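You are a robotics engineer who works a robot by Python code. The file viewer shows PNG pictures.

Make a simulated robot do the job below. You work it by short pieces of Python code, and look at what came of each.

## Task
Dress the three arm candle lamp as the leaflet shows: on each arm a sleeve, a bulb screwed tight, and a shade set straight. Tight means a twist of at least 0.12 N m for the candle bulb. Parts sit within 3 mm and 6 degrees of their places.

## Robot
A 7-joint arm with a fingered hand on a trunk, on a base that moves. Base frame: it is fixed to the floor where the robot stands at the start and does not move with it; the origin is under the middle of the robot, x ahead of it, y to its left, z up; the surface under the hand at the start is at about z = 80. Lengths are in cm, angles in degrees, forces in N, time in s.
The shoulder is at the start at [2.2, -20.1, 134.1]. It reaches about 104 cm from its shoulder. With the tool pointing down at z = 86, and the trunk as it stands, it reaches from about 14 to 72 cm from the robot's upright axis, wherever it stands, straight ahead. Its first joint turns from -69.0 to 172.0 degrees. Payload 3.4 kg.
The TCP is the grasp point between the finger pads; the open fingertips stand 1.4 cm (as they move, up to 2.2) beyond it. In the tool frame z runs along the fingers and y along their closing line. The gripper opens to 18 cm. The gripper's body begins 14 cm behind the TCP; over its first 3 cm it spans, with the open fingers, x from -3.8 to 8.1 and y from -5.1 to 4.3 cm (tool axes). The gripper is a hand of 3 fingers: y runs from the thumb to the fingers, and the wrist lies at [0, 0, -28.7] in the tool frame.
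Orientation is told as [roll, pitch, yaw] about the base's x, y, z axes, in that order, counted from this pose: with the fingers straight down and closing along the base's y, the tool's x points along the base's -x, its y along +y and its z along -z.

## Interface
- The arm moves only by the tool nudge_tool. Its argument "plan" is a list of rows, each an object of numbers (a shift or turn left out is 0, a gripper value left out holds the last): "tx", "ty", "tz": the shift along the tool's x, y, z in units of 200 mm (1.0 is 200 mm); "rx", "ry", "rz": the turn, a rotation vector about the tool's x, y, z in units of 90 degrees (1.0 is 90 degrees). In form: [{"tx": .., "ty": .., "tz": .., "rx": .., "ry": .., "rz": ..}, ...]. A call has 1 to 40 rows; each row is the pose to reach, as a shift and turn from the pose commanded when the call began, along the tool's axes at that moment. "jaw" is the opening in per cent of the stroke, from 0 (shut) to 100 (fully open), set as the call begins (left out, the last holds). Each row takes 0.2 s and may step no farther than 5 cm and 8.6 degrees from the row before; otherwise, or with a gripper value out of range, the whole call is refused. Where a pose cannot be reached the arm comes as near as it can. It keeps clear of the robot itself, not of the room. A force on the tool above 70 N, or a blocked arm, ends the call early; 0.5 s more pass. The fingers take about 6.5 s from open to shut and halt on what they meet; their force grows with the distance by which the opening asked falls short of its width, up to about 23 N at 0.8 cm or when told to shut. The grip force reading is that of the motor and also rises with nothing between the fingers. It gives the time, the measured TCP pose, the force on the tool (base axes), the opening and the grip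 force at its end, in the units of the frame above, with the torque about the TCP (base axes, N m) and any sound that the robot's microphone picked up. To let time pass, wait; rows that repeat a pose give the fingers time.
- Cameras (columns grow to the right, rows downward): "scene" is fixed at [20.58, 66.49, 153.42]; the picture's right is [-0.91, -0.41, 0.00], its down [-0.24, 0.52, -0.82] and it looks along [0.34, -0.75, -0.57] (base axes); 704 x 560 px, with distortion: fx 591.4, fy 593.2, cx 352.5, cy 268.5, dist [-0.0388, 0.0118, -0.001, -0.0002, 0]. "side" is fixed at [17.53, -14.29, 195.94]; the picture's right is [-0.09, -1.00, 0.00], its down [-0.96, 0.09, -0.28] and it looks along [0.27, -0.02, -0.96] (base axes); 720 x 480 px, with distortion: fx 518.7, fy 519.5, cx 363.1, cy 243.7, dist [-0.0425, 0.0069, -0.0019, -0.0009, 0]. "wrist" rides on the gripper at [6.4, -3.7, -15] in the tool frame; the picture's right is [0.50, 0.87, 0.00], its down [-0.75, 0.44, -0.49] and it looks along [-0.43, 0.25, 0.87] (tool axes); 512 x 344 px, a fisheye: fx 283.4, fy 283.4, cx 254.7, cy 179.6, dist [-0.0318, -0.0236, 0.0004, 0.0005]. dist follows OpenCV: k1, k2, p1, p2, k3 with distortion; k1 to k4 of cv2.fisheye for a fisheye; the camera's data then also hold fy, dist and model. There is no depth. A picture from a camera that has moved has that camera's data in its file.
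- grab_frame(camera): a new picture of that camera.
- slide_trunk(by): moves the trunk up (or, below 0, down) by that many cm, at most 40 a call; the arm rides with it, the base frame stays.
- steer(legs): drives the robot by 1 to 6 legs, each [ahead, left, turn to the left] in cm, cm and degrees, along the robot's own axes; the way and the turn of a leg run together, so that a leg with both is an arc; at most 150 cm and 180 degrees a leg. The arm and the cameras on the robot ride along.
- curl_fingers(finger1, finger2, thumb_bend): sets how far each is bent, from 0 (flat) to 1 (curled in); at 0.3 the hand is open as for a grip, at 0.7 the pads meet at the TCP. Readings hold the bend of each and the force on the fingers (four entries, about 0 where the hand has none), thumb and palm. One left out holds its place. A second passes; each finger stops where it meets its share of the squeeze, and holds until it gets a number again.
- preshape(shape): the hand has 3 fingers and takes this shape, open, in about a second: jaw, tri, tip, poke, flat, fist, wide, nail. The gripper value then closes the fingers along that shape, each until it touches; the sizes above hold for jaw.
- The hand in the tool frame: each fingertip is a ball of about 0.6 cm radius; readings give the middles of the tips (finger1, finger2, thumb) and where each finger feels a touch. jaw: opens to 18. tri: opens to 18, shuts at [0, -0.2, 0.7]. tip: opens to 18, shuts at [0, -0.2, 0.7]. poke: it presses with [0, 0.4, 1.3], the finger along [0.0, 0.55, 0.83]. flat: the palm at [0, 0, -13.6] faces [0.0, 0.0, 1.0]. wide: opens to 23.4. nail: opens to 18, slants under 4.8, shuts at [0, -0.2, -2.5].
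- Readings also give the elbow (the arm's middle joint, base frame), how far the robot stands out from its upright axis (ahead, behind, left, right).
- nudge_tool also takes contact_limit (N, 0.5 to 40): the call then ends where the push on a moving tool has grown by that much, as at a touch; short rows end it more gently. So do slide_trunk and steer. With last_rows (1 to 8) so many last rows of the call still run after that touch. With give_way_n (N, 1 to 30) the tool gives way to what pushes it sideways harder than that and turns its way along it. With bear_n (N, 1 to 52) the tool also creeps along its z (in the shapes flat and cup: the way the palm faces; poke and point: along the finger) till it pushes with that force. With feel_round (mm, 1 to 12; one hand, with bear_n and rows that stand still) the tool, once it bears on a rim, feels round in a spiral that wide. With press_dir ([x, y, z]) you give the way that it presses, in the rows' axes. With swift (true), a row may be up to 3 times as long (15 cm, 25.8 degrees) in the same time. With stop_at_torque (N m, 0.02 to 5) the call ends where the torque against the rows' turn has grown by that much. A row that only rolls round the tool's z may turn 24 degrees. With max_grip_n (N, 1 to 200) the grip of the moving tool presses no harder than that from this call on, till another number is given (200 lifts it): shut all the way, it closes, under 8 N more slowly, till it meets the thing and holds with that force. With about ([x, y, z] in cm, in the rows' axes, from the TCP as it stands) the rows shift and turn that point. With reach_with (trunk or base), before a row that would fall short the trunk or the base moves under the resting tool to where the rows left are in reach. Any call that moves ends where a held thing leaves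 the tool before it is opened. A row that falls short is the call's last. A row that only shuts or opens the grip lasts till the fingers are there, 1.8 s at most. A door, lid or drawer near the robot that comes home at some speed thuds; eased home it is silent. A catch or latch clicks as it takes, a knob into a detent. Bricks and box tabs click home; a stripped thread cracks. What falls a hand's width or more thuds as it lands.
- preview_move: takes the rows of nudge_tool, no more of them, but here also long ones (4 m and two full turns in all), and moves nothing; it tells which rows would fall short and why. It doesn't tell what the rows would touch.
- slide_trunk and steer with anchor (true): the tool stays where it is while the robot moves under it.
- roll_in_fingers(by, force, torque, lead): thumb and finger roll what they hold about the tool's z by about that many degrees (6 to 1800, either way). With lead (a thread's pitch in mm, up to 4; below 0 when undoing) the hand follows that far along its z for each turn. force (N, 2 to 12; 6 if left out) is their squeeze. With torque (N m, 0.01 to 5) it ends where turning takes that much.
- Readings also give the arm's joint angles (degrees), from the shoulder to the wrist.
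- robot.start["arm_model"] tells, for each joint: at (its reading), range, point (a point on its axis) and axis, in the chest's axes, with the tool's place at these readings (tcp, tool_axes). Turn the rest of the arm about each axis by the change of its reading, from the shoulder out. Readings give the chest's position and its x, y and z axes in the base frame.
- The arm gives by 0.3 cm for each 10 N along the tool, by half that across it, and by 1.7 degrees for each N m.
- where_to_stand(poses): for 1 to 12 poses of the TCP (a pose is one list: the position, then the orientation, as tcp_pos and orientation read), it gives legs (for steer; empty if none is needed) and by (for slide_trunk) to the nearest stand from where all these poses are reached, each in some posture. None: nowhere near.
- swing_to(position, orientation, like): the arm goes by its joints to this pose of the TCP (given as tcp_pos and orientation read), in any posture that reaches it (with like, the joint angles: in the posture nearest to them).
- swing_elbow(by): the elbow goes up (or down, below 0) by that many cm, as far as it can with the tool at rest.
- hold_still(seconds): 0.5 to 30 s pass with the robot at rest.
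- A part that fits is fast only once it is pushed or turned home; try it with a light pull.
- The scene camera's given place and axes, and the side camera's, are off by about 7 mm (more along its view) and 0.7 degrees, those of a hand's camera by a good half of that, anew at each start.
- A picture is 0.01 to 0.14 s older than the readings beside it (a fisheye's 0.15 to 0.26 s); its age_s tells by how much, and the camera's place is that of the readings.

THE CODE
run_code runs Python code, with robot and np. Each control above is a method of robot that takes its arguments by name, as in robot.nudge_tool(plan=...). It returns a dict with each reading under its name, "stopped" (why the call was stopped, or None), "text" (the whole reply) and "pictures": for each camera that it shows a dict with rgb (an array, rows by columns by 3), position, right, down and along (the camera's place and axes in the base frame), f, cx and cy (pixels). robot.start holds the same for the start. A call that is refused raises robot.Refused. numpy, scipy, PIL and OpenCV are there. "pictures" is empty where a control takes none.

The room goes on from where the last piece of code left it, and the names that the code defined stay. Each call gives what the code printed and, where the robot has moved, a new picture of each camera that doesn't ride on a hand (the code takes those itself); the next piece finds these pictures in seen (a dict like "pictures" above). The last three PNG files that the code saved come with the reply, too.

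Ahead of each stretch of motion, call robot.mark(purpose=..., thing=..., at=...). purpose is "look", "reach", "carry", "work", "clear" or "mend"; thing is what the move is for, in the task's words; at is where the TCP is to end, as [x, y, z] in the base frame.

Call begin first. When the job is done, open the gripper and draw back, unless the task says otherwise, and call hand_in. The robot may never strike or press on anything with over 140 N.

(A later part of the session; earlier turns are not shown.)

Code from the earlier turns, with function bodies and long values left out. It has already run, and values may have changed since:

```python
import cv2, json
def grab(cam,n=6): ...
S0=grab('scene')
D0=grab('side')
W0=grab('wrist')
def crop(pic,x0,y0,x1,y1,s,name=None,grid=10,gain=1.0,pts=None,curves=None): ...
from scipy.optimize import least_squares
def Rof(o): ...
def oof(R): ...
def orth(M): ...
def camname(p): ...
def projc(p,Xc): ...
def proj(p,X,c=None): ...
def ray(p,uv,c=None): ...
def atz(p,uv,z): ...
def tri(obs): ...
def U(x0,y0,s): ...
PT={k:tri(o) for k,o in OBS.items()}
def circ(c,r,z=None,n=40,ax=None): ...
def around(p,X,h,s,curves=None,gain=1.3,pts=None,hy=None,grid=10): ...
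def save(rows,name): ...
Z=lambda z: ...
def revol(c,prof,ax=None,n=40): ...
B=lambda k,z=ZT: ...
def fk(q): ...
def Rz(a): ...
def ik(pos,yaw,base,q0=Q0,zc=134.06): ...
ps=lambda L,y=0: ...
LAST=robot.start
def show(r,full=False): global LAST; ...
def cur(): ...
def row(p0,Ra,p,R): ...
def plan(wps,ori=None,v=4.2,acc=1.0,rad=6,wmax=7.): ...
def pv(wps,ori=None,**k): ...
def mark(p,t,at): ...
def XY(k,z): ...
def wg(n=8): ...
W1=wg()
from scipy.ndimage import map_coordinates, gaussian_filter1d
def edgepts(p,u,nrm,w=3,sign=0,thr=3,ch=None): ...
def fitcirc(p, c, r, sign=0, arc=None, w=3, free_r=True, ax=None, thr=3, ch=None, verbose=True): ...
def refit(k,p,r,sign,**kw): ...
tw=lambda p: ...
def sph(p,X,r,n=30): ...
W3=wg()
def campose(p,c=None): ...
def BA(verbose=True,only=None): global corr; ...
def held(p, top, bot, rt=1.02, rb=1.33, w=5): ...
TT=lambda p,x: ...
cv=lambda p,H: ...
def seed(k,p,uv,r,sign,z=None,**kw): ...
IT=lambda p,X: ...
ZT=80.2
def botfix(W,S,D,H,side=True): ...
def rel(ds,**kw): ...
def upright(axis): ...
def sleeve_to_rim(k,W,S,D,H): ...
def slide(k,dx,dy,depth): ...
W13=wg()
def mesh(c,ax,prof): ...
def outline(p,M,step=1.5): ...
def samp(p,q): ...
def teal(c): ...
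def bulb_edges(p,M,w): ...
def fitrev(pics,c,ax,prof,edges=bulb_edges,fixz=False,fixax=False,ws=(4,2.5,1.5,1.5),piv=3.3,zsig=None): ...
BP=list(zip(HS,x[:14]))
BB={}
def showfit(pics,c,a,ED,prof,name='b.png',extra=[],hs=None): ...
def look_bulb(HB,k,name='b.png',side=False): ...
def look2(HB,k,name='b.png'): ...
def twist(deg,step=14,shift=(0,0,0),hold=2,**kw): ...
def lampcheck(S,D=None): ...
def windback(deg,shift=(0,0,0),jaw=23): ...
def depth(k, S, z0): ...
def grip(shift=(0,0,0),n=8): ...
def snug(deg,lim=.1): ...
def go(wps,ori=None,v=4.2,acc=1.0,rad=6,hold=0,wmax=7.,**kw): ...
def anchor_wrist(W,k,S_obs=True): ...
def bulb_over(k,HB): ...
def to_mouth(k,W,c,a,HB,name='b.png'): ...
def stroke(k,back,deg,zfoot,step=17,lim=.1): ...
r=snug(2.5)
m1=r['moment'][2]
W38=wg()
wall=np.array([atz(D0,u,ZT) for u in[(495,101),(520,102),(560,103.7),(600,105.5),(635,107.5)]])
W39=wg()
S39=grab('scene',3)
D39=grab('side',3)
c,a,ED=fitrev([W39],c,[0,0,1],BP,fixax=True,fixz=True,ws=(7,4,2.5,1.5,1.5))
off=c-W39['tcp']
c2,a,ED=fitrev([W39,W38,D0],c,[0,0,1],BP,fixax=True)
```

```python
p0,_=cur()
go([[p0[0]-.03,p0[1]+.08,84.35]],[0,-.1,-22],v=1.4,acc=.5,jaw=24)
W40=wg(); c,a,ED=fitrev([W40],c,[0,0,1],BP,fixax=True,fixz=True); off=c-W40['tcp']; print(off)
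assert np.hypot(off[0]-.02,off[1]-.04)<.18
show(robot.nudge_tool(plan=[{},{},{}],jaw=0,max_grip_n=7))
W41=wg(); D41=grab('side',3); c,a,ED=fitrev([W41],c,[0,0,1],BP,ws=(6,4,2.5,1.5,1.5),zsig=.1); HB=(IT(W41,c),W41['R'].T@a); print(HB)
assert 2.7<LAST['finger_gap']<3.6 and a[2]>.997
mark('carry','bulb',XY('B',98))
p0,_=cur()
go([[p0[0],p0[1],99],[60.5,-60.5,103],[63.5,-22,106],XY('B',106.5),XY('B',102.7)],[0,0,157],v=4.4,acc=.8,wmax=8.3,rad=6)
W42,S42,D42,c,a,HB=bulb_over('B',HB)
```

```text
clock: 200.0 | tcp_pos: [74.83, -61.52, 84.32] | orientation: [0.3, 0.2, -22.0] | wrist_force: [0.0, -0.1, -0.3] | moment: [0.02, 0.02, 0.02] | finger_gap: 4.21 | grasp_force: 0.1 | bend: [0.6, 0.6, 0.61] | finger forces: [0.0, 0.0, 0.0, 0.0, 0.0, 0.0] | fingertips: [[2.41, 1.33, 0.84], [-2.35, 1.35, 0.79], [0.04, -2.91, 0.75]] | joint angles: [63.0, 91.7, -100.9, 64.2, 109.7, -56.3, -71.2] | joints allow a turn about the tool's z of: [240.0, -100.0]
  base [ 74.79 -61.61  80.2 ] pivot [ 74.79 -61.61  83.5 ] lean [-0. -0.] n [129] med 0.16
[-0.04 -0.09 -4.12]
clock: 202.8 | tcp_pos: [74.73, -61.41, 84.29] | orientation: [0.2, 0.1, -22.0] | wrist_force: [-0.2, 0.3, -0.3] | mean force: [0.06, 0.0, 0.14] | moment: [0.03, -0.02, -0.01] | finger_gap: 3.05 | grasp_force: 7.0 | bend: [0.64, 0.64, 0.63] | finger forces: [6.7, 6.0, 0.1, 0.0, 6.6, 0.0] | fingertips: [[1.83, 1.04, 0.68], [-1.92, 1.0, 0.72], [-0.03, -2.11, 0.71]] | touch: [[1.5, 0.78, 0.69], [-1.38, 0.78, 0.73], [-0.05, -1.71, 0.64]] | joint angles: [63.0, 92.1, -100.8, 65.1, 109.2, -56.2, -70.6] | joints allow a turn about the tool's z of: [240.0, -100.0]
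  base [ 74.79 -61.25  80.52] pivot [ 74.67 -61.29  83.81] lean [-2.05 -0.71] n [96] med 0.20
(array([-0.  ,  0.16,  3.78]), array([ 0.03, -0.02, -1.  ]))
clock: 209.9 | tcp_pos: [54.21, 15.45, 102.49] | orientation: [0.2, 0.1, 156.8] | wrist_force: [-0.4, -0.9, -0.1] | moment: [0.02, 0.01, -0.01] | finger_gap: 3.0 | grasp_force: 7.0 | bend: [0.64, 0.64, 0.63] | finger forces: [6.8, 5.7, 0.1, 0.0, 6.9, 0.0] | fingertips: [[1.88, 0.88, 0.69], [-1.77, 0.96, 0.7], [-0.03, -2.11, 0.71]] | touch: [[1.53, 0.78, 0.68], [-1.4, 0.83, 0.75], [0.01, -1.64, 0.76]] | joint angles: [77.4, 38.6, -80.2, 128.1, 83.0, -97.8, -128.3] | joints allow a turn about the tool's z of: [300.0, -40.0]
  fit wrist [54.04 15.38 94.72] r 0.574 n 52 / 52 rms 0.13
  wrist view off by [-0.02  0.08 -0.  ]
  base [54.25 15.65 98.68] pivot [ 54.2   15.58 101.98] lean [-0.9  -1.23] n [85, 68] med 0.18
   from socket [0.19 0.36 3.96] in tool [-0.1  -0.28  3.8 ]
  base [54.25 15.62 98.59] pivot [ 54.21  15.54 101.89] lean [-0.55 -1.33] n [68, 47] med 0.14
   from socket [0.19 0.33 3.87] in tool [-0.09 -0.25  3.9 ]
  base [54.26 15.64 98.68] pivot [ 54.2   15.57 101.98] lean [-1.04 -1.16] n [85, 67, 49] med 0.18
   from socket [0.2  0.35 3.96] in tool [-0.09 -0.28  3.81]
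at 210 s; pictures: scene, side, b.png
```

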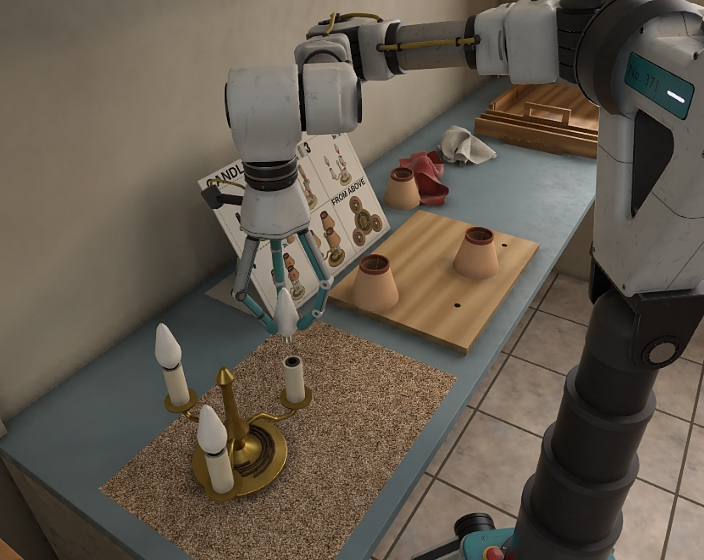

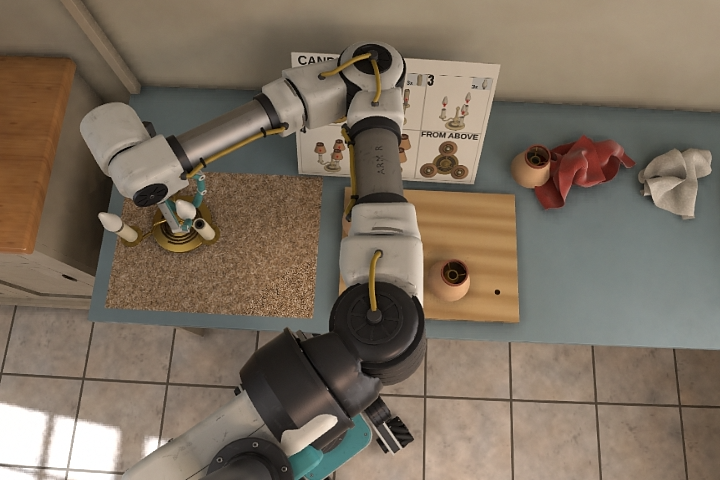

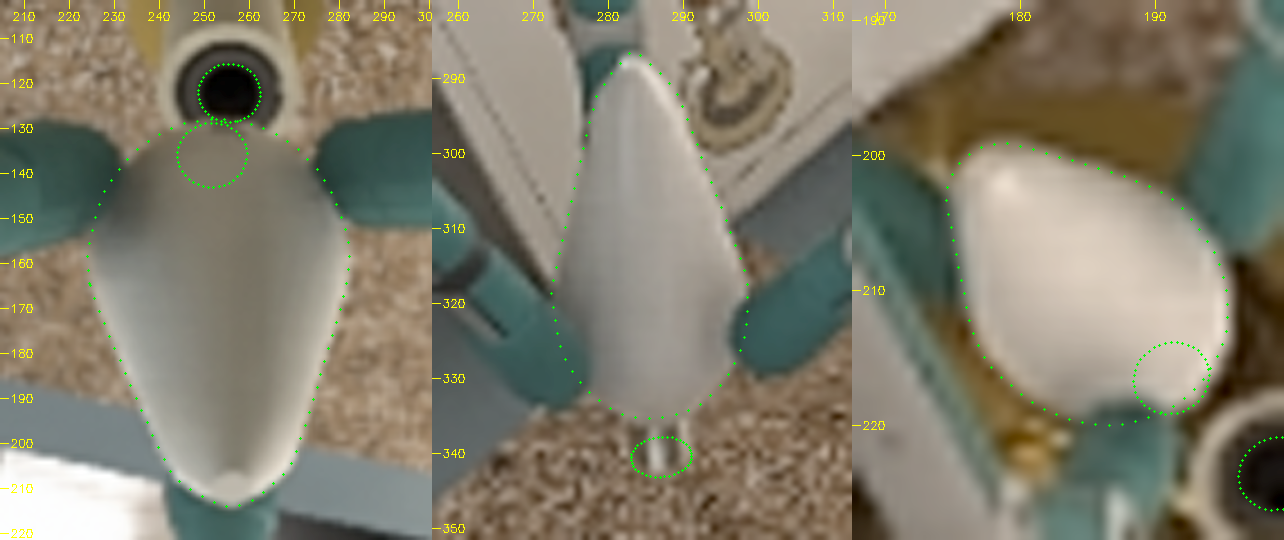

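```python
res=to_mouth('B',W42,c,a,HB,'a.png'); d=np.mean(res,0)
if np.hypot(*d[:2])<.25 and np.ptp(np.array(res)[:,:2],axis=0).max()<.1:
    rel([[-d[0],-d[1],-z] for z in np.arange(.08,1.65,.14)],contact_limit=2.5)
    W43,S43,D43,c,a=look2(HB,'B'); z=depth('B',S43,-.6)
    cw,aw,_=fitrev([W43],c,a,BP,zsig=.05); print(IT(W43,cw+3.3*aw))
```

```text
fit wrist [54.03 15.3  94.62] r 1.030 n 28 / 28 rms 0.10
clock: 211.2 | tcp_pos: [53.89, 14.94, 99.02] | orientation: [0.3, -0.1, 156.7] | wrist_force: [0.0, -0.6, -0.7] | moment: [-0.01, -0.01, -0.01] | finger_gap: 3.08 | grasp_force: 7.2 | bend: [0.64, 0.64, 0.63] | finger forces: [7.0, 6.5, 0.0, 0.0, 7.2, 0.1] | fingertips: [[1.81, 0.95, 0.62], [-1.77, 0.96, 0.7], [-0.03, -2.11, 0.71]] | touch: [[1.42, 0.93, 0.65], [-1.35, 0.93, 0.74], [0.04, -1.7, 0.69]] | joint angles: [74.0, 39.2, -82.8, 128.2, 78.2, -95.6, -128.8] | joints allow a turn about the tool's z of: [300.0, -40.0]
  fit wrist [54.05 15.37 94.62] r 1.030 n 18 / 18 rms 0.14
  d [-0.02 -0.06  0.  ]
  base [54.01 15.11 95.16] pivot [53.97 15.04 98.46] lean [-0.68 -1.21] n [93, 76] med 0.18
   from socket [-0.05 -0.18  0.44]
  base [54.01 15.11 95.1 ] pivot [53.97 15.04 98.4 ] lean [-0.68 -1.21] n [73, 45] med 0.12
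   from socket [-0.05 -0.19  0.38]
  base [54.01 15.11 95.16] pivot [53.97 15.04 98.46] lean [-0.68 -1.21] n [93, 76, 45] med 0.16
   from socket [-0.05 -0.18  0.43]
clock: 213.9 | tcp_pos: [54.01, 15.32, 97.93] | orientation: [0.3, 0.1, 156.9] | wrist_force: [0.3, 1.1, 0.6] | moment: [-0.04, 0.01, 0.01] | finger_gap: 3.09 | grasp_force: 6.7 | bend: [0.64, 0.64, 0.63] | finger forces: [6.9, 6.9, 0.0, 0.0, 7.2, 0.0] | fingertips: [[1.81, 0.95, 0.62], [-1.75, 1.06, 0.72], [-0.03, -2.11, 0.71]] | touch: [[1.5, 0.83, 0.64], [-1.43, 0.79, 0.62], [-0.06, -1.64, 0.68]] | joint angles: [73.1, 38.8, -83.5, 127.3, 76.9, -94.9, -129.3] | joints allow a turn about the tool's z of: [300.0, -40.0] | stopped in row 11: the force on the tool changed by as much as was asked; the commanded pose now lies on the row's line, as far along as the tool got
  base [54.09 15.33 94.02] pivot [54.07 15.31 97.32] lean [-0.36 -0.45] n [79, 47] med 0.14
  in tool [ 0.06 -0.06  3.91]  from socket [ 0.03  0.04 -0.7 ]
  bulb foot from socket top [-0.   -0.   -0.68] 78
  base [53.89 15.29 94.02] pivot [53.91 15.3  97.32] lean [0.33 0.13] n [83] med 0.14
[-0.09  0.06  0.61]
at 214 s; pictures: scene, side, a.png, b.png
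```

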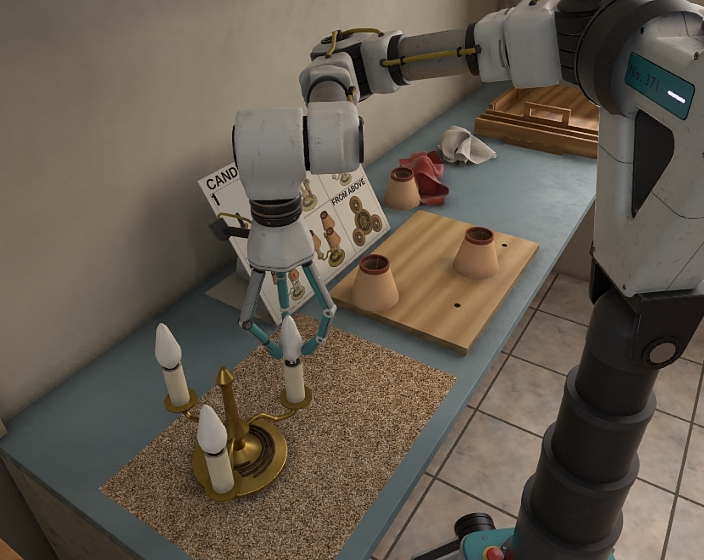

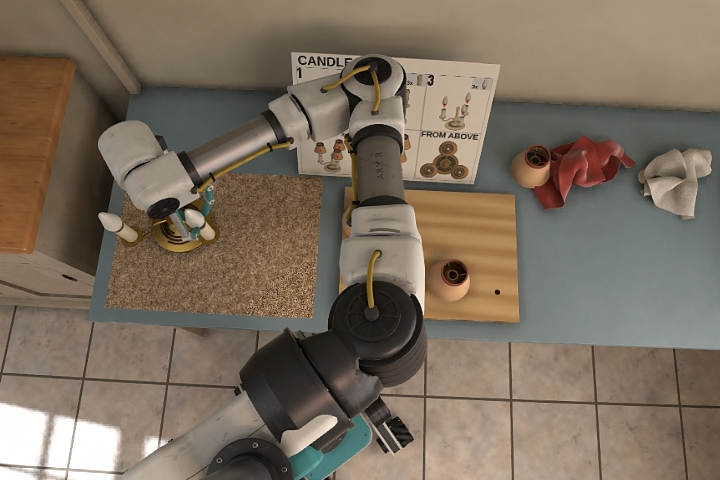

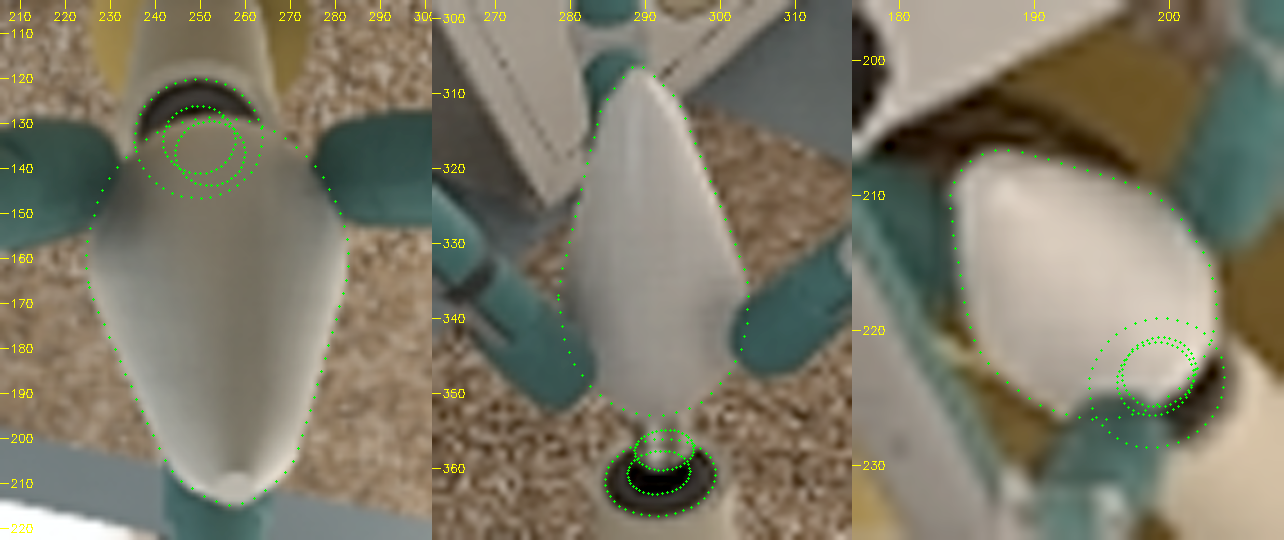

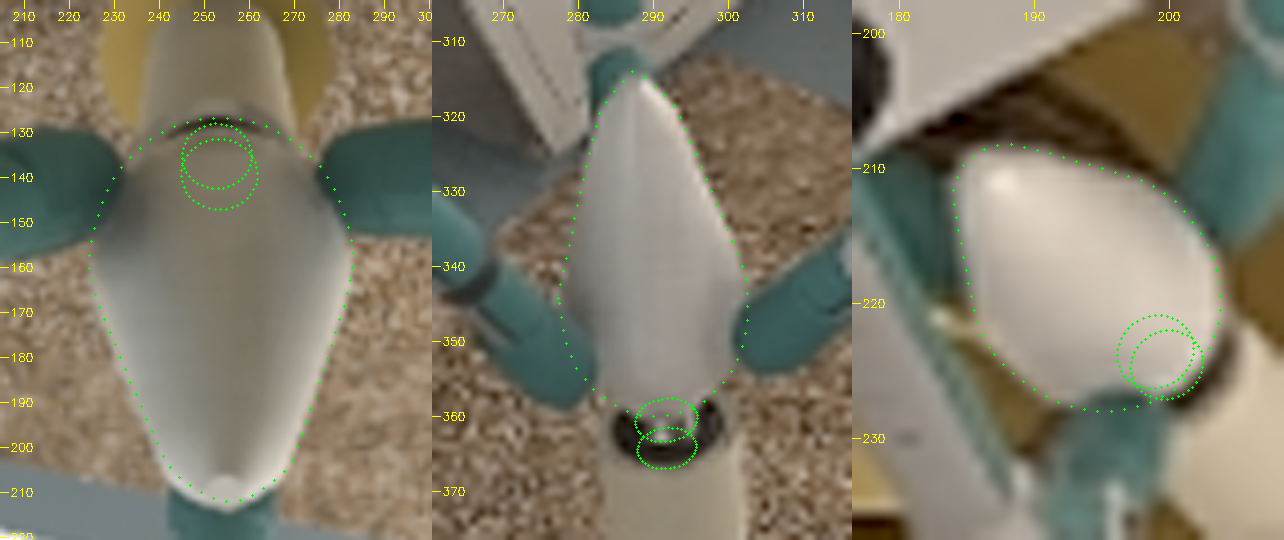

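```python
mark('work','bulb',XY('B',97.3))
r=twist(275,17,shift=(.02,.02,0),bear_n=2,stop_at_torque=.1)
S44=grab('scene',3); z=depth('B',S44,-.85); lampcheck(S44); print(LAST['elbow'])
```

```text
clock: 218.3 | tcp_pos: [54.17, 15.2, 97.8] | orientation: [-0.1, 0.0, -118.1] | wrist_force: [-0.5, -1.1, 1.3] | mean force: [-0.21, -0.58, 1.55] | moment: [-0.03, -0.02, 0.02] | finger_gap: 2.95 | grasp_force: 7.3 | bend: [0.64, 0.64, 0.63] | finger forces: [6.3, 6.4, 0.1, 0.0, 7.5, 0.1] | fingertips: [[1.81, 0.95, 0.62], [-1.75, 1.06, 0.72], [-0.03, -2.11, 0.71]] | touch: [[1.49, 0.83, 0.65], [-1.47, 0.78, 0.67], [0.02, -1.76, 0.67]] | joint angles: [49.6, 31.1, -58.1, 126.8, 65.1, -115.3, 138.6] | joints allow a turn about the tool's z of: [30.0, -320.0]
  bulb foot from socket top [ 0.   0.  -0.9] 53
lamp shift px [([0.1, -0.1], 0.99), ([-0.3, 1.0], 0.9), ([0.1, 1.0], 0.9), ([-0.1, -0.0], 0.99)]
[56.27, -18.75, 112.9]
at 218 s; pictures: scene, side
```

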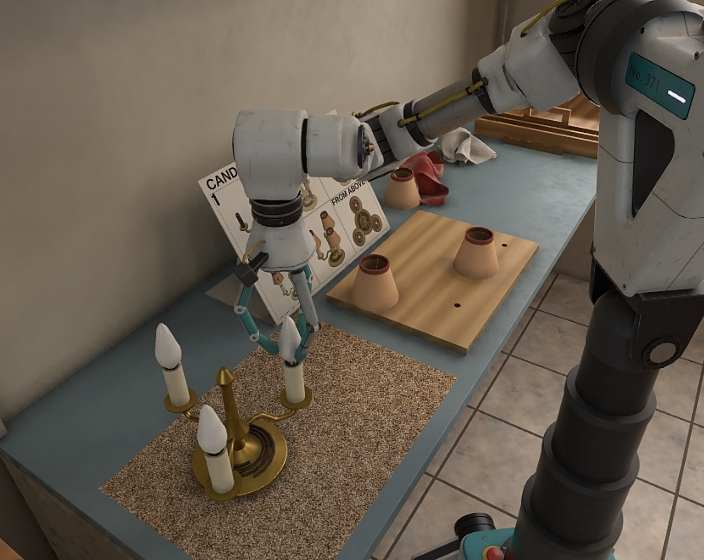

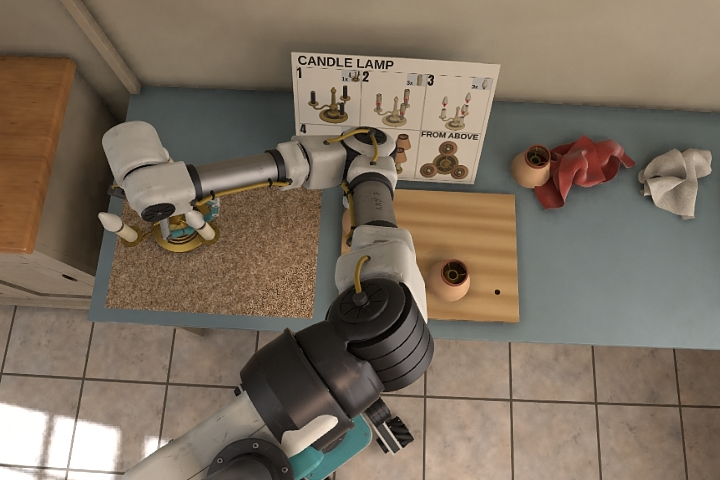

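```python
for i,(back,deg,step,lim) in enumerate([(290,282,17,.1),(282,282,17,.1),(282,275,9,.12)]):
    r,z,S45=stroke('B',back,deg,z,step,lim)
    if r['stopped'] or np.linalg.norm(LAST['wrist_force'][:2])>6: break
```

```text
clock: 223.0 | tcp_pos: [54.09, 15.3, 97.95] | orientation: [0.1, -0.2, 172.0] | wrist_force: [-0.3, -0.5, -1.2] | moment: [-0.03, -0.01, 0.01] | finger_gap: 3.97 | grasp_force: 0.1 | bend: [0.61, 0.61, 0.61] | finger forces: [0.0, 0.1, 0.0, 0.0, 0.0, 0.1] | fingertips: [[2.32, 1.32, 0.78], [-2.34, 1.25, 0.67], [-0.08, -2.79, 0.79]] | joint angles: [79.0, 39.4, -90.0, 127.5, 78.7, -89.8, -143.6] | joints allow a turn about the tool's z of: [320.0, -30.0]
clock: 224.6 | tcp_pos: [54.09, 15.33, 97.92] | orientation: [0.2, -0.2, 172.0] | wrist_force: [-0.4, 0.8, -0.2] | mean force: [0.13, 0.48, 0.15] | moment: [0.0, -0.02, 0.04] | finger_gap: 2.89 | grasp_force: 7.0 | bend: [0.63, 0.64, 0.63] | finger forces: [6.4, 5.9, 0.0, 0.1, 7.3, 0.0] | fingertips: [[1.9, 1.13, 0.81], [-1.79, 1.01, 0.68], [-0.12, -2.13, 0.77]] | touch: [[1.43, 0.81, 0.86], [-1.38, 0.82, 0.68], [-0.02, -1.67, 0.72]] | joint angles: [78.9, 39.4, -90.0, 127.5, 78.7, -89.8, -143.5] | joints allow a turn about the tool's z of: [320.0, -30.0]
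clock: 229.2 | tcp_pos: [54.02, 15.23, 97.62] | orientation: [0.3, 0.0, -110.2] | wrist_force: [0.1, 0.5, 0.9] | mean force: [-0.32, -0.2, 1.83] | moment: [0.0, 0.02, 0.04] | finger_gap: 2.85 | grasp_force: 7.9 | bend: [0.63, 0.64, 0.64] | finger forces: [8.6, 7.4, 0.0, 0.0, 9.0, 0.0] | fingertips: [[1.88, 1.08, 0.67], [-1.69, 1.02, 0.71], [0.09, -2.0, 0.7]] | touch: [[1.48, 0.79, 0.76], [-1.33, 0.76, 0.66], [0.11, -1.68, 0.71]] | joint angles: [56.9, 34.8, -66.7, 127.2, 69.1, -108.1, 133.7] | joints allow a turn about the tool's z of: [40.0, -310.0]
  bulb foot from socket top [-0.   -0.   -1.09] 64
lamp shift px [([0.1, -0.1], 0.99), ([-0.4, 1.0], 0.9), ([0.1, 0.9], 0.9), ([-0.1, -0.0], 0.99)]
clock: 233.6 | tcp_pos: [54.03, 15.24, 97.64] | orientation: [0.1, -0.1, 171.6] | wrist_force: [0.4, -0.1, 0.4] | moment: [-0.02, -0.01, -0.03] | finger_gap: 3.99 | grasp_force: 0.0 | bend: [0.61, 0.61, 0.61] | finger forces: [0.0, 0.0, 0.0, 0.1, 0.1, 0.0] | fingertips: [[2.4, 1.43, 0.77], [-2.31, 1.45, 0.72], [0.03, -2.73, 0.86]] | joint angles: [79.6, 39.4, -91.1, 127.5, 78.6, -89.0, -143.2] | joints allow a turn about the tool's z of: [320.0, -30.0]
clock: 234.9 | tcp_pos: [54.05, 15.27, 97.62] | orientation: [0.0, -0.1, 171.5] | wrist_force: [-0.3, 0.7, 0.2] | mean force: [0.37, 0.24, -0.03] | moment: [0.01, -0.04, -0.01] | finger_gap: 2.94 | grasp_force: 6.5 | bend: [0.64, 0.63, 0.64] | finger forces: [5.8, 5.2, 0.0, 0.1, 6.4, 0.1] | fingertips: [[1.78, 0.99, 0.71], [-1.8, 1.05, 0.64], [0.02, -2.09, 0.67]] | touch: [[1.38, 0.93, 0.64], [-1.51, 0.79, 0.65], [-0.04, -1.73, 0.61]] | joint angles: [79.6, 39.5, -91.1, 127.5, 78.5, -89.0, -143.1] | joints allow a turn about the tool's z of: [320.0, -30.0]
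clock: 239.3 | tcp_pos: [54.01, 15.25, 97.38] | orientation: [0.0, 0.2, -110.1] | wrist_force: [0.2, -0.3, 2.7] | mean force: [-0.5, -0.16, 1.21] | moment: [0.01, 0.03, -0.01] | finger_gap: 2.93 | grasp_force: 7.4 | bend: [0.64, 0.64, 0.64] | finger forces: [7.8, 7.7, 0.1, 0.1, 8.1, 0.0] | fingertips: [[1.78, 0.99, 0.71], [-1.81, 1.04, 0.7], [0.0, -1.97, 0.78]] | touch: [[1.46, 0.96, 0.71], [-1.48, 0.87, 0.71], [-0.07, -1.57, 0.73]] | joint angles: [57.5, 35.2, -67.6, 127.1, 69.2, -107.1, 133.9] | joints allow a turn about the tool's z of: [40.0, -310.0]
  bulb foot from socket top [-0.  -0.  -1.3] 66
lamp shift px [([0.1, -0.1], 0.99), ([-0.3, 1.0], 0.9), ([0.1, 0.9], 0.9), ([-0.1, -0.0], 0.99)]
clock: 243.7 | tcp_pos: [53.97, 15.21, 97.42] | orientation: [0.1, -0.2, 172.1] | wrist_force: [0.0, 0.3, 0.0] | moment: [0.01, -0.02, 0.01] | finger_gap: 4.06 | grasp_force: 0.1 | bend: [0.61, 0.61, 0.61] | finger forces: [0.1, 0.1, 0.0, 0.0, 0.1, 0.1] | fingertips: [[2.46, 1.34, 0.8], [-2.33, 1.41, 0.66], [0.02, -2.68, 0.73]] | joint angles: [80.8, 39.4, -92.8, 127.5, 78.7, -87.8, -143.2] | joints allow a turn about the tool's z of: [320.0, -30.0]
clock: 245.1 | tcp_pos: [53.97, 15.23, 97.41] | orientation: [0.0, -0.2, 172.0] | wrist_force: [-0.2, 1.3, 0.3] | mean force: [0.2, 0.39, 0.09] | moment: [0.03, -0.02, -0.04] | finger_gap: 2.94 | grasp_force: 6.0 | bend: [0.63, 0.64, 0.63] | finger forces: [5.5, 4.8, 0.0, 0.0, 6.0, 0.0] | fingertips: [[1.78, 1.09, 0.65], [-1.6, 0.98, 0.65], [0.03, -2.12, 0.71]] | touch: [[1.45, 0.78, 0.76], [-1.37, 0.81, 0.74], [0.12, -1.69, 0.64]] | joint angles: [80.8, 39.4, -92.7, 127.6, 78.7, -87.7, -143.2] | joints allow a turn about the tool's z of: [320.0, -30.0]
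clock: 251.8 | tcp_pos: [54.07, 15.32, 97.23] | orientation: [-0.1, -0.2, -75.1] | wrist_force: [1.6, 1.3, 0.7] | moment: [0.02, 0.01, 0.14] | finger_gap: 3.0 | grasp_force: 8.0 | bend: [0.64, 0.64, 0.63] | finger forces: [7.2, 9.5, 0.0, 0.1, 7.9, 0.1] | fingertips: [[1.89, 0.88, 0.71], [-1.65, 1.2, 0.66], [-0.02, -2.03, 0.66]] | touch: [[1.52, 0.7, 0.65], [-1.41, 0.96, 0.67], [-0.05, -1.6, 0.72]] | joint angles: [61.9, 36.7, -72.7, 127.0, 71.4, -103.1, 100.1] | joints allow a turn about the tool's z of: [70.0, -270.0] | stopped in row 30: the torque grew by the amount asked; the commanded pose is now the measured one
  bulb foot from socket top [-0.01 -0.   -1.45] 65
lamp shift px [([0.1, -0.1], 0.99), ([-0.3, 0.9], 0.9), ([0.1, 0.9], 0.9), ([-0.1, -0.0], 1.0)]
at 252 s; pictures: scene, side
```

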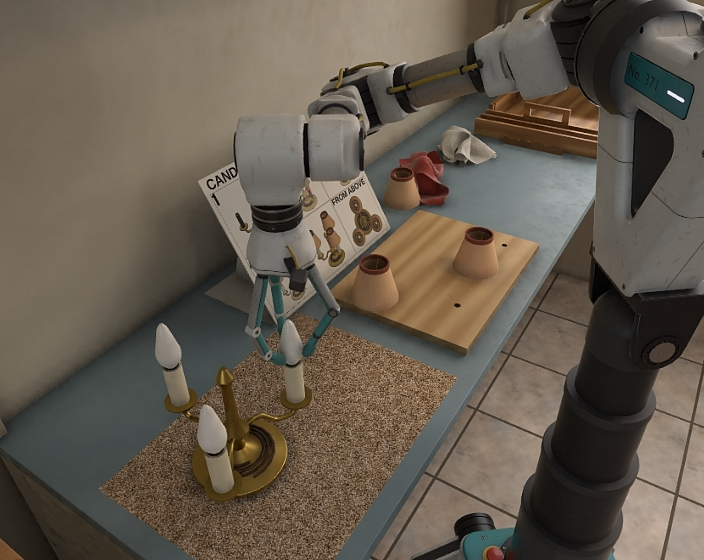

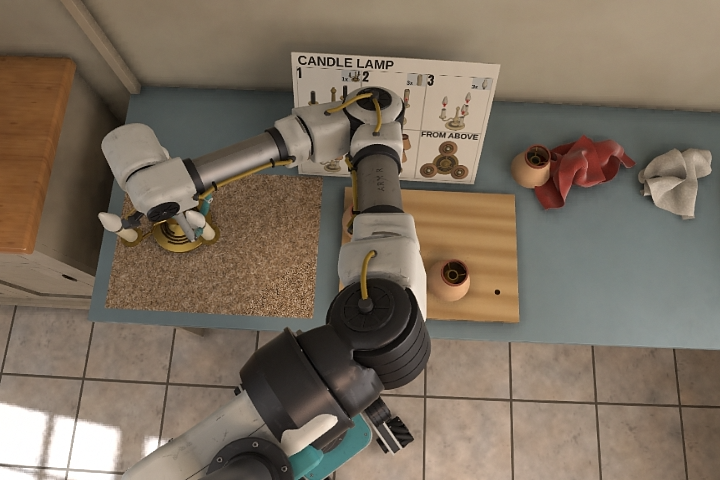

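```python
r=snug(3.5)
save([[crop(W38,225,0,335,110,5,gain=1.6),crop(W39,225,0,380,110,5,gain=1.6)],[crop(W3,145,0,240,75,6,gain=1.6),crop(W1,285,215,380,325,4,gain=1.3)[:450] if False else cv2.resize(crop(W1,285,215,380,325,4,gain=1.3),(389,450))]],'a.png')
save([[crop(W13,0,185,80,300,7,gain=1.2),crop(W3,125,190,215,305,7,gain=1.2)]],'b.png')
```

```text
clock: 252.8 | tcp_pos: [54.07, 15.32, 97.23] | orientation: [-0.2, 0.0, -78.3] | wrist_force: [0.6, 2.2, 0.4] | mean force: [0.31, 3.41, 0.32] | moment: [0.05, 0.01, 0.25] | finger_gap: 3.01 | grasp_force: 7.9 | bend: [0.64, 0.64, 0.63] | finger forces: [7.8, 9.2, 0.1, 0.0, 7.8, 0.0] | fingertips: [[1.89, 0.88, 0.71], [-1.65, 1.2, 0.66], [-0.02, -2.03, 0.66]] | touch: [[1.47, 0.69, 0.76], [-1.44, 0.99, 0.72], [-0.04, -1.65, 0.71]] | joint angles: [64.9, 37.8, -75.8, 127.2, 72.9, -100.4, 103.9] | joints allow a turn about the tool's z of: [70.0, -280.0]
at 253 s; pictures: scene, side, a.png, b.png
```

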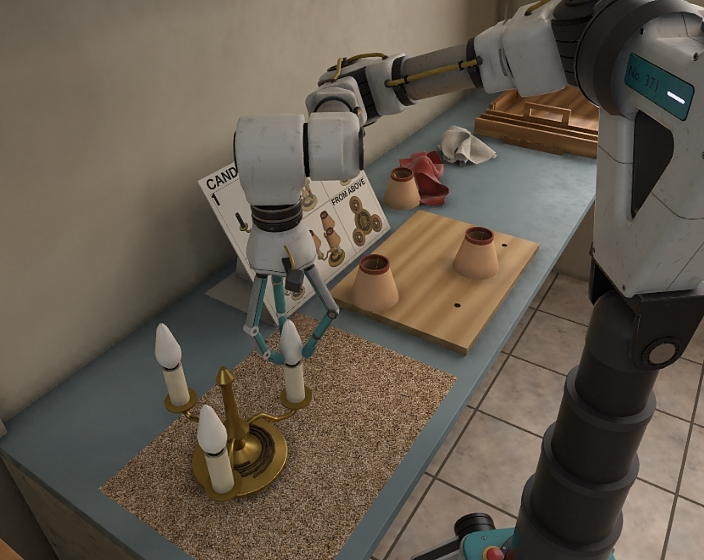

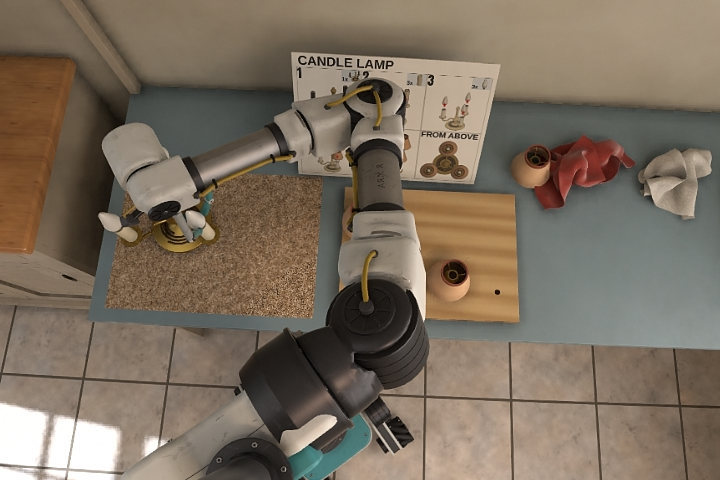

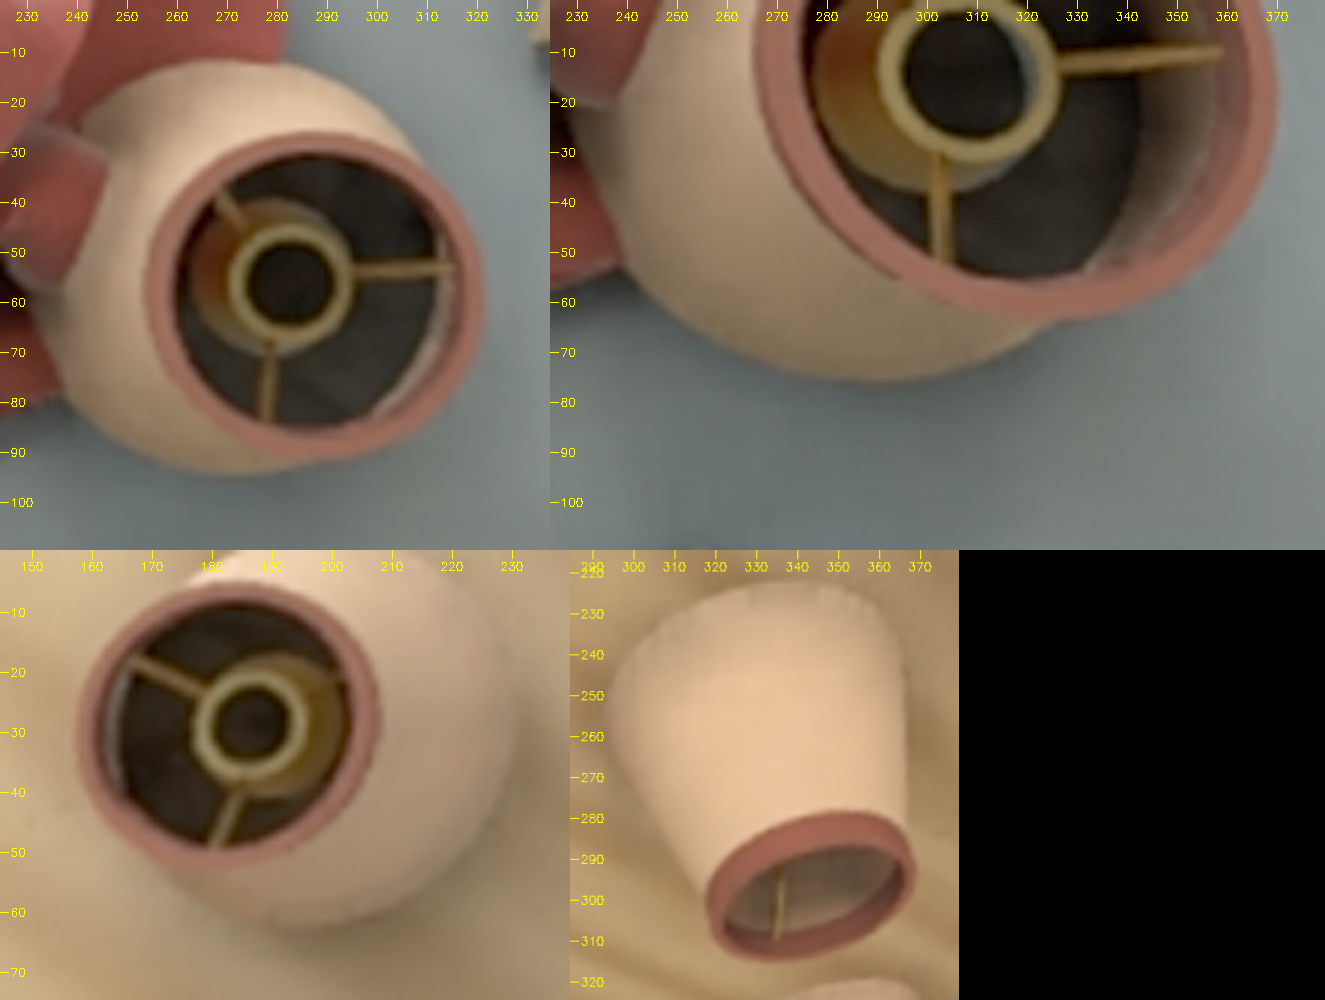

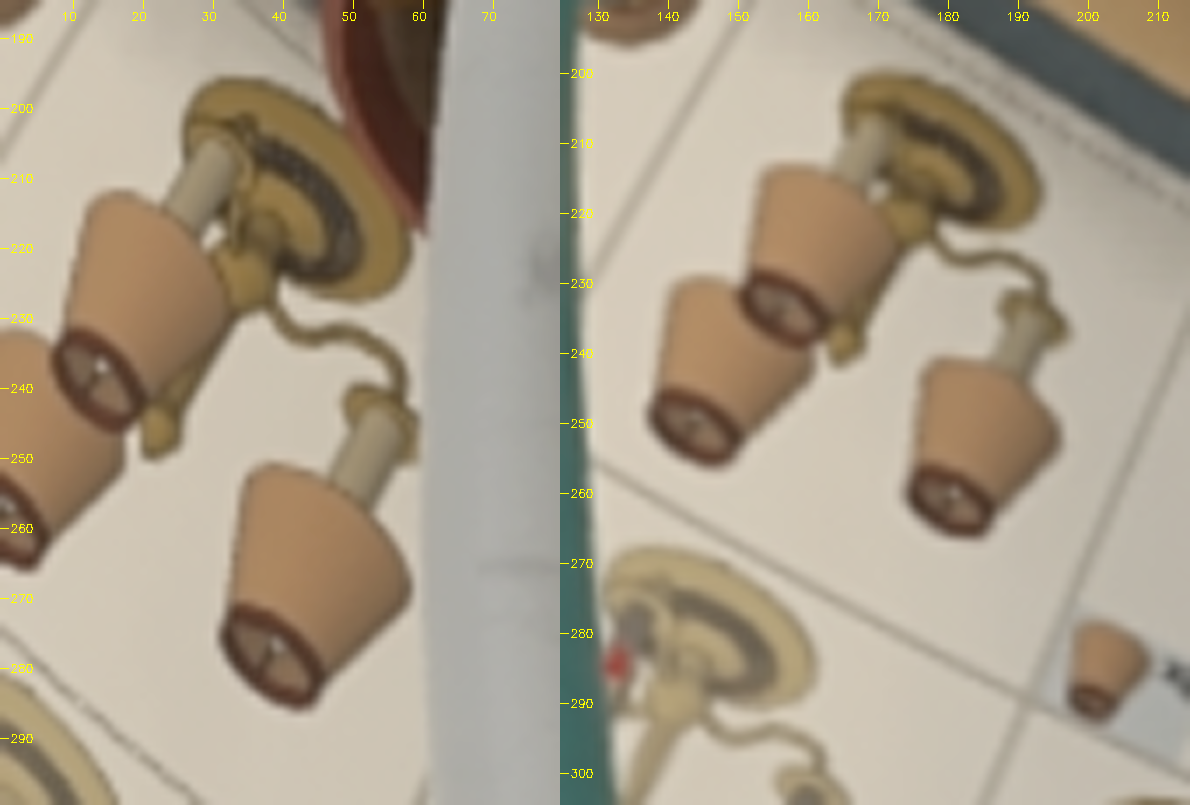

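```python
def ring(pics,c,r,sign,**kw):
    c=np.array(c,float)
    for it in range(2):
        fs=[fitcirc(p,c,r,sign,verbose=False,**kw) for p in pics]; c=tri([(p,proj(p,f[0])) for p,f in zip(pics,fs)])
    print(c,[round(float(f[1]),2) for f in fs],[np.round(proj(p,c)-proj(p,f[0]),1).tolist() for p,f in zip(pics,fs)]); return c
print('sh3'); t3=ring([W38,D0,W0],atz(W38,(287.5,57.5),88.2),2.4,1,ch=[1,0,0],w=2)
fitcirc(W38,t3,2.75,1,ch=[-1,1,0],w=2,thr=1.5)
k3=ring([W38,D0],atz(W38,(283,56.5),85.6),.87,1,w=1.5,thr=1.5); fitcirc(W38,k3,1.18,-1,w=1.5,thr=1.5)
fitcirc(W38,np.r_[t3[:2],ZT],4.6,-1,ch=[1,0,-1],w=4,arc=(-75,55)); fitcirc(W39,np.r_[t3[:2],ZT],4.6,-1,ch=[1,0,-1],w=4,arc=(20,50)); fitcirc(S0,np.r_[t3[:2],ZT],4.6,-1,ch=[1,0,-1],w=2,arc=(20,70)); fitcirc(D0,np.r_[t3[:2],ZT],4.6,-1,ch=[1,0,-1],w=2.5,arc=(-30,70))
print('sh2'); t2=ring([W3,D0,W0],PT['sh2'],2.4,1,ch=[1,0,0],w=2)
k2=ring([W3,D0],t2-Z(2.6),.87,1,w=1.5,thr=1.5)
print('sh1'); t1=ring([S0,D0],PT['sh1'],2.4,1,ch=[1,0,0],w=2)
sh=lambda t:[circ(t,2.4),circ(t,2.75),circ(t-Z(.8),2.75),circ(t-Z(8),4.6)]
save([[around(W38,t3-Z(3),50,5,sh(t3)),around(W3,t3-Z(3),35,500/70,sh(t3))],[around(W1,t2-Z(3.5),50,5,sh(t2)),around(S0,t1-Z(3.5),35,500/70,sh(t1))]],'a.png')
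```

```text
sh3
[ 65.66 -59.4   88.48] [2.46, 2.5, 2.49] [[-0.2, -0.4], [-0.1, -0.1], [0.0, -0.0]]
  fit wrist [ 65.71 -59.41  88.48] r 2.832 n 71 / 72 rms 0.31
[ 65.7  -59.62  85.82] [0.86, 0.84] [[-0.2, -0.4], [-0.1, -0.1]]
  fit wrist [ 65.74 -59.58  85.82] r 1.133 n 67 / 72 rms 0.36
  fit wrist [ 67.1  -60.62  80.2 ] r 6.208 n 17 / 22 rms 0.74
  fit wrist [ 66.6  -59.92  80.2 ] r 3.999 n 8 / 20 rms 0.45
  fit scene [ 65.69 -59.96  80.2 ] r 4.637 n 28 / 28 rms 0.15
  fit side [ 65.71 -60.08  80.2 ] r 4.698 n 28 / 28 rms 0.09
sh2
[ 40.23 -36.27  90.06] [2.45, 2.48, 2.57] [[-0.6, -0.0], [-0.2, -0.1], [0.2, -0.2]]
[ 40.21 -36.24  87.58] [0.84, 0.84] [[-0.2, -0.1], [-0.1, 0.0]]
sh1
[ 55.77 -18.55  89.91] [2.51, 2.51] [[-0.1, -0.0], [0.0, 0.1]]
at 253 s; pictures: a.png
```

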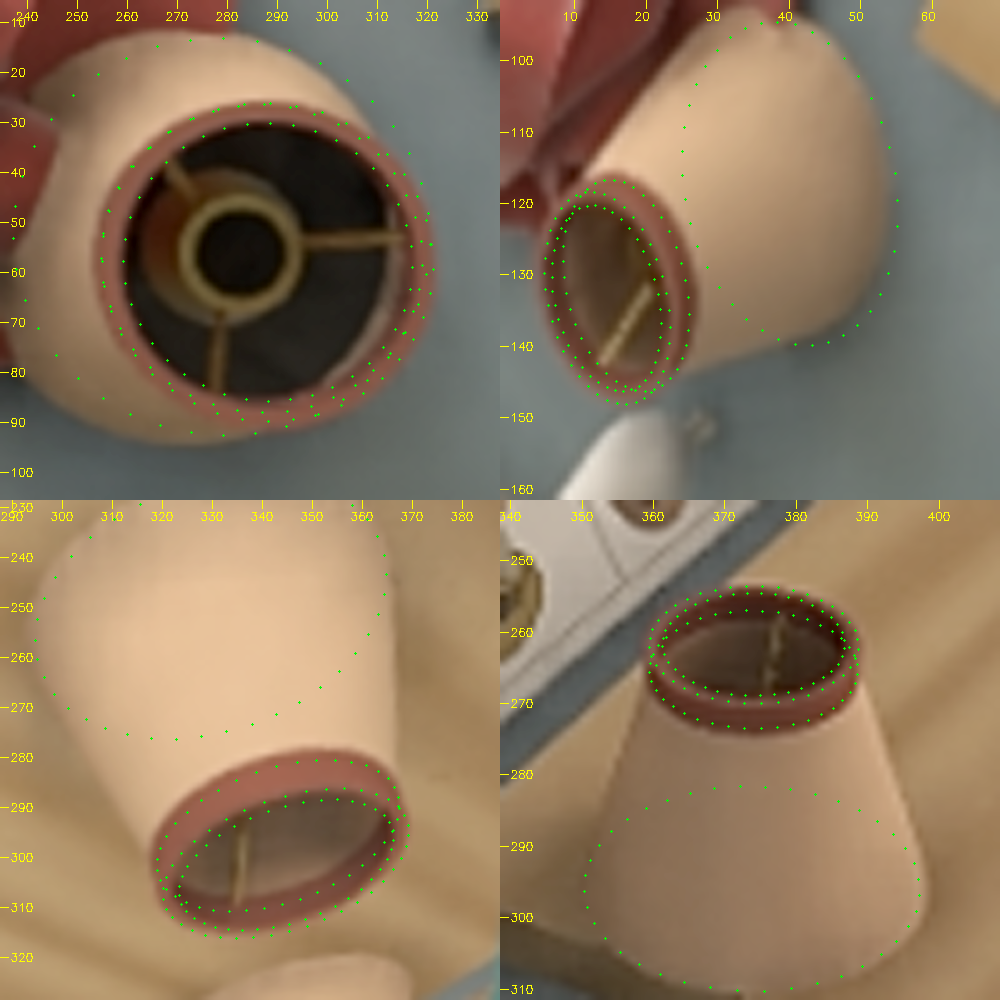

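```python
SP=[(0,2.82),(-.85,2.84),(-8.0,4.62)]
def shade_fit(pics,t,a,fixz=False,ws=(3,2,1.5),zsig=None,verbose=True,out=True):
    x=np.r_[t,a[0]/a[2],a[1]/a[2]]; x0=x.copy()
    def un(x): a=np.array([x[3],x[4],1.]); return x[:3],a/np.linalg.norm(a)
    parts=[lambda t,a:mesh(t,a,SP),lambda t,a:circ(t,2.47,ax=a,n=72),lambda t,a:circ(t-2.6*a,.85,ax=a,n=48)]
    for w in ws:
        ED=[]; t,a=un(x)
        for p in pics:
            q,n=outline(p,parts[0](t,a),1.5)
            if out:
                # edge of the shade's colour against whatever lies outside it
                s=np.arange(-w-1,w+1.01,.2); Q=(q[:,None]+s[None,:,None]*n[:,None]); V=samp(p,Q.reshape(-1,2)).reshape(len(q),len(s),3)
                g=np.linalg.norm(gaussian_filter1d(V,2.5,axis=1,order=1)/.2,axis=2); g[:,:5]=0; g[:,-5:]=0; i=g.argmax(1); E=q+s[i][:,None]*n
                ci=samp(p,E-1.8*n); ok=(g.max(1)>7)&(i>5)&(i<len(s)-6)&~teal(ci)&~teal(samp(p,E+2*n))&(ci[:,0]>1.25*ci[:,2])
                ED.append((p,0,E[ok],n[ok]))
            q,n=outline(p,parts[1](t,a),1.5); E,ok,m=edgepts(p,q,n,w,1,3,ch=[1,0,0]); co=samp(p,E+1.2*n); ok&=(co[:,0]>1.3*co[:,1]); ED.append((p,1,E[ok],n[ok]))
        def f(x):
            t,a=un(x); r=[(proj(p,parts[j](t,a))@n.T).max(0)-(E*n).sum(1) for p,j,E,n in ED if len(E)]
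            return np.concatenate(r+[[(x[2]-x0[2])*(1/zsig if zsig else 0)],(x[3:]-x0[3:])*3])
        s=least_squares(f,x,loss='cauchy' if w<2.5 else 'soft_l1',f_scale=.4,x_scale=[1,1,1,.2,.2]); x=s.x
    t,a=un(x)
    if verbose: print('  top',t,'cup',t-2.6*a,'lean',np.degrees(x[3:]),[len(e[2]) for e in ED],'med %.2f'%np.median(np.abs(s.fun)))
    return t,a
def showshade(pics,t,a,name='b.png',extra=[]):
    ims=[]
    for p in pics:
        o,_=campose(p); h=int(np.clip(7.*p['f']/np.linalg.norm(t-o-Z(3)),20,110))
        im=around(p,t-3.3*a,h,210/h,[circ(t,2.47,ax=a),circ(t,2.82,ax=a),circ(t-8*a,4.62,ax=a),circ(t-2.6*a,.85,ax=a,n=20)]+extra,grid=20 if h>50 else 10); ims.append(cv2.resize(im,(420,420)))
    save([ims[i:i+3] for i in range(0,len(ims),3)],name)
up=np.array([0,0,1.])
SH={}
SH['sh2']=shade_fit([S0,D0,W0,W1,W3],t2,up); SH['sh1']=shade_fit([S0,D0,W0],t1,up); SH['sh3']=shade_fit([S0,D0,W38,W39,W3],t3,np.array([0,.06,1]))
showshade([S0,D0,W38,W39,W3,W0],*SH['sh3'])
print(tri([(W38,(246,32)),(D0,(551,152))]),tri([(W38,(237,57)),(W39,(236,21))]),tri([(W38,(143,99)),(W39,(103.5,83))]),tri([(W38,(126,30)),(D0,(583,151))]))
```

```text
top [ 40.25 -36.27  89.82] cup [ 40.22 -36.27  87.22] lean [0.56 0.02] [94, 26, 71, 45, 101, 42, 172, 55, 95, 86] med 0.31
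  top [ 55.72 -18.48  89.88] cup [ 55.7  -18.47  87.28] lean [ 0.43 -0.22] [92, 34, 78, 41, 84, 34] med 0.31
  top [ 65.7  -59.36  88.4 ] cup [ 65.66 -59.63  85.81] lean [0.86 5.97] [85, 23, 78, 41, 120, 113, 84, 102, 104, 34] med 0.33
[ 64.66 -62.41  90.46] [ 66.69 -63.94  82.55] [ 71.35 -72.58  85.63] [ 64.46 -70.24  91.73]
at 253 s; pictures: b.png
```

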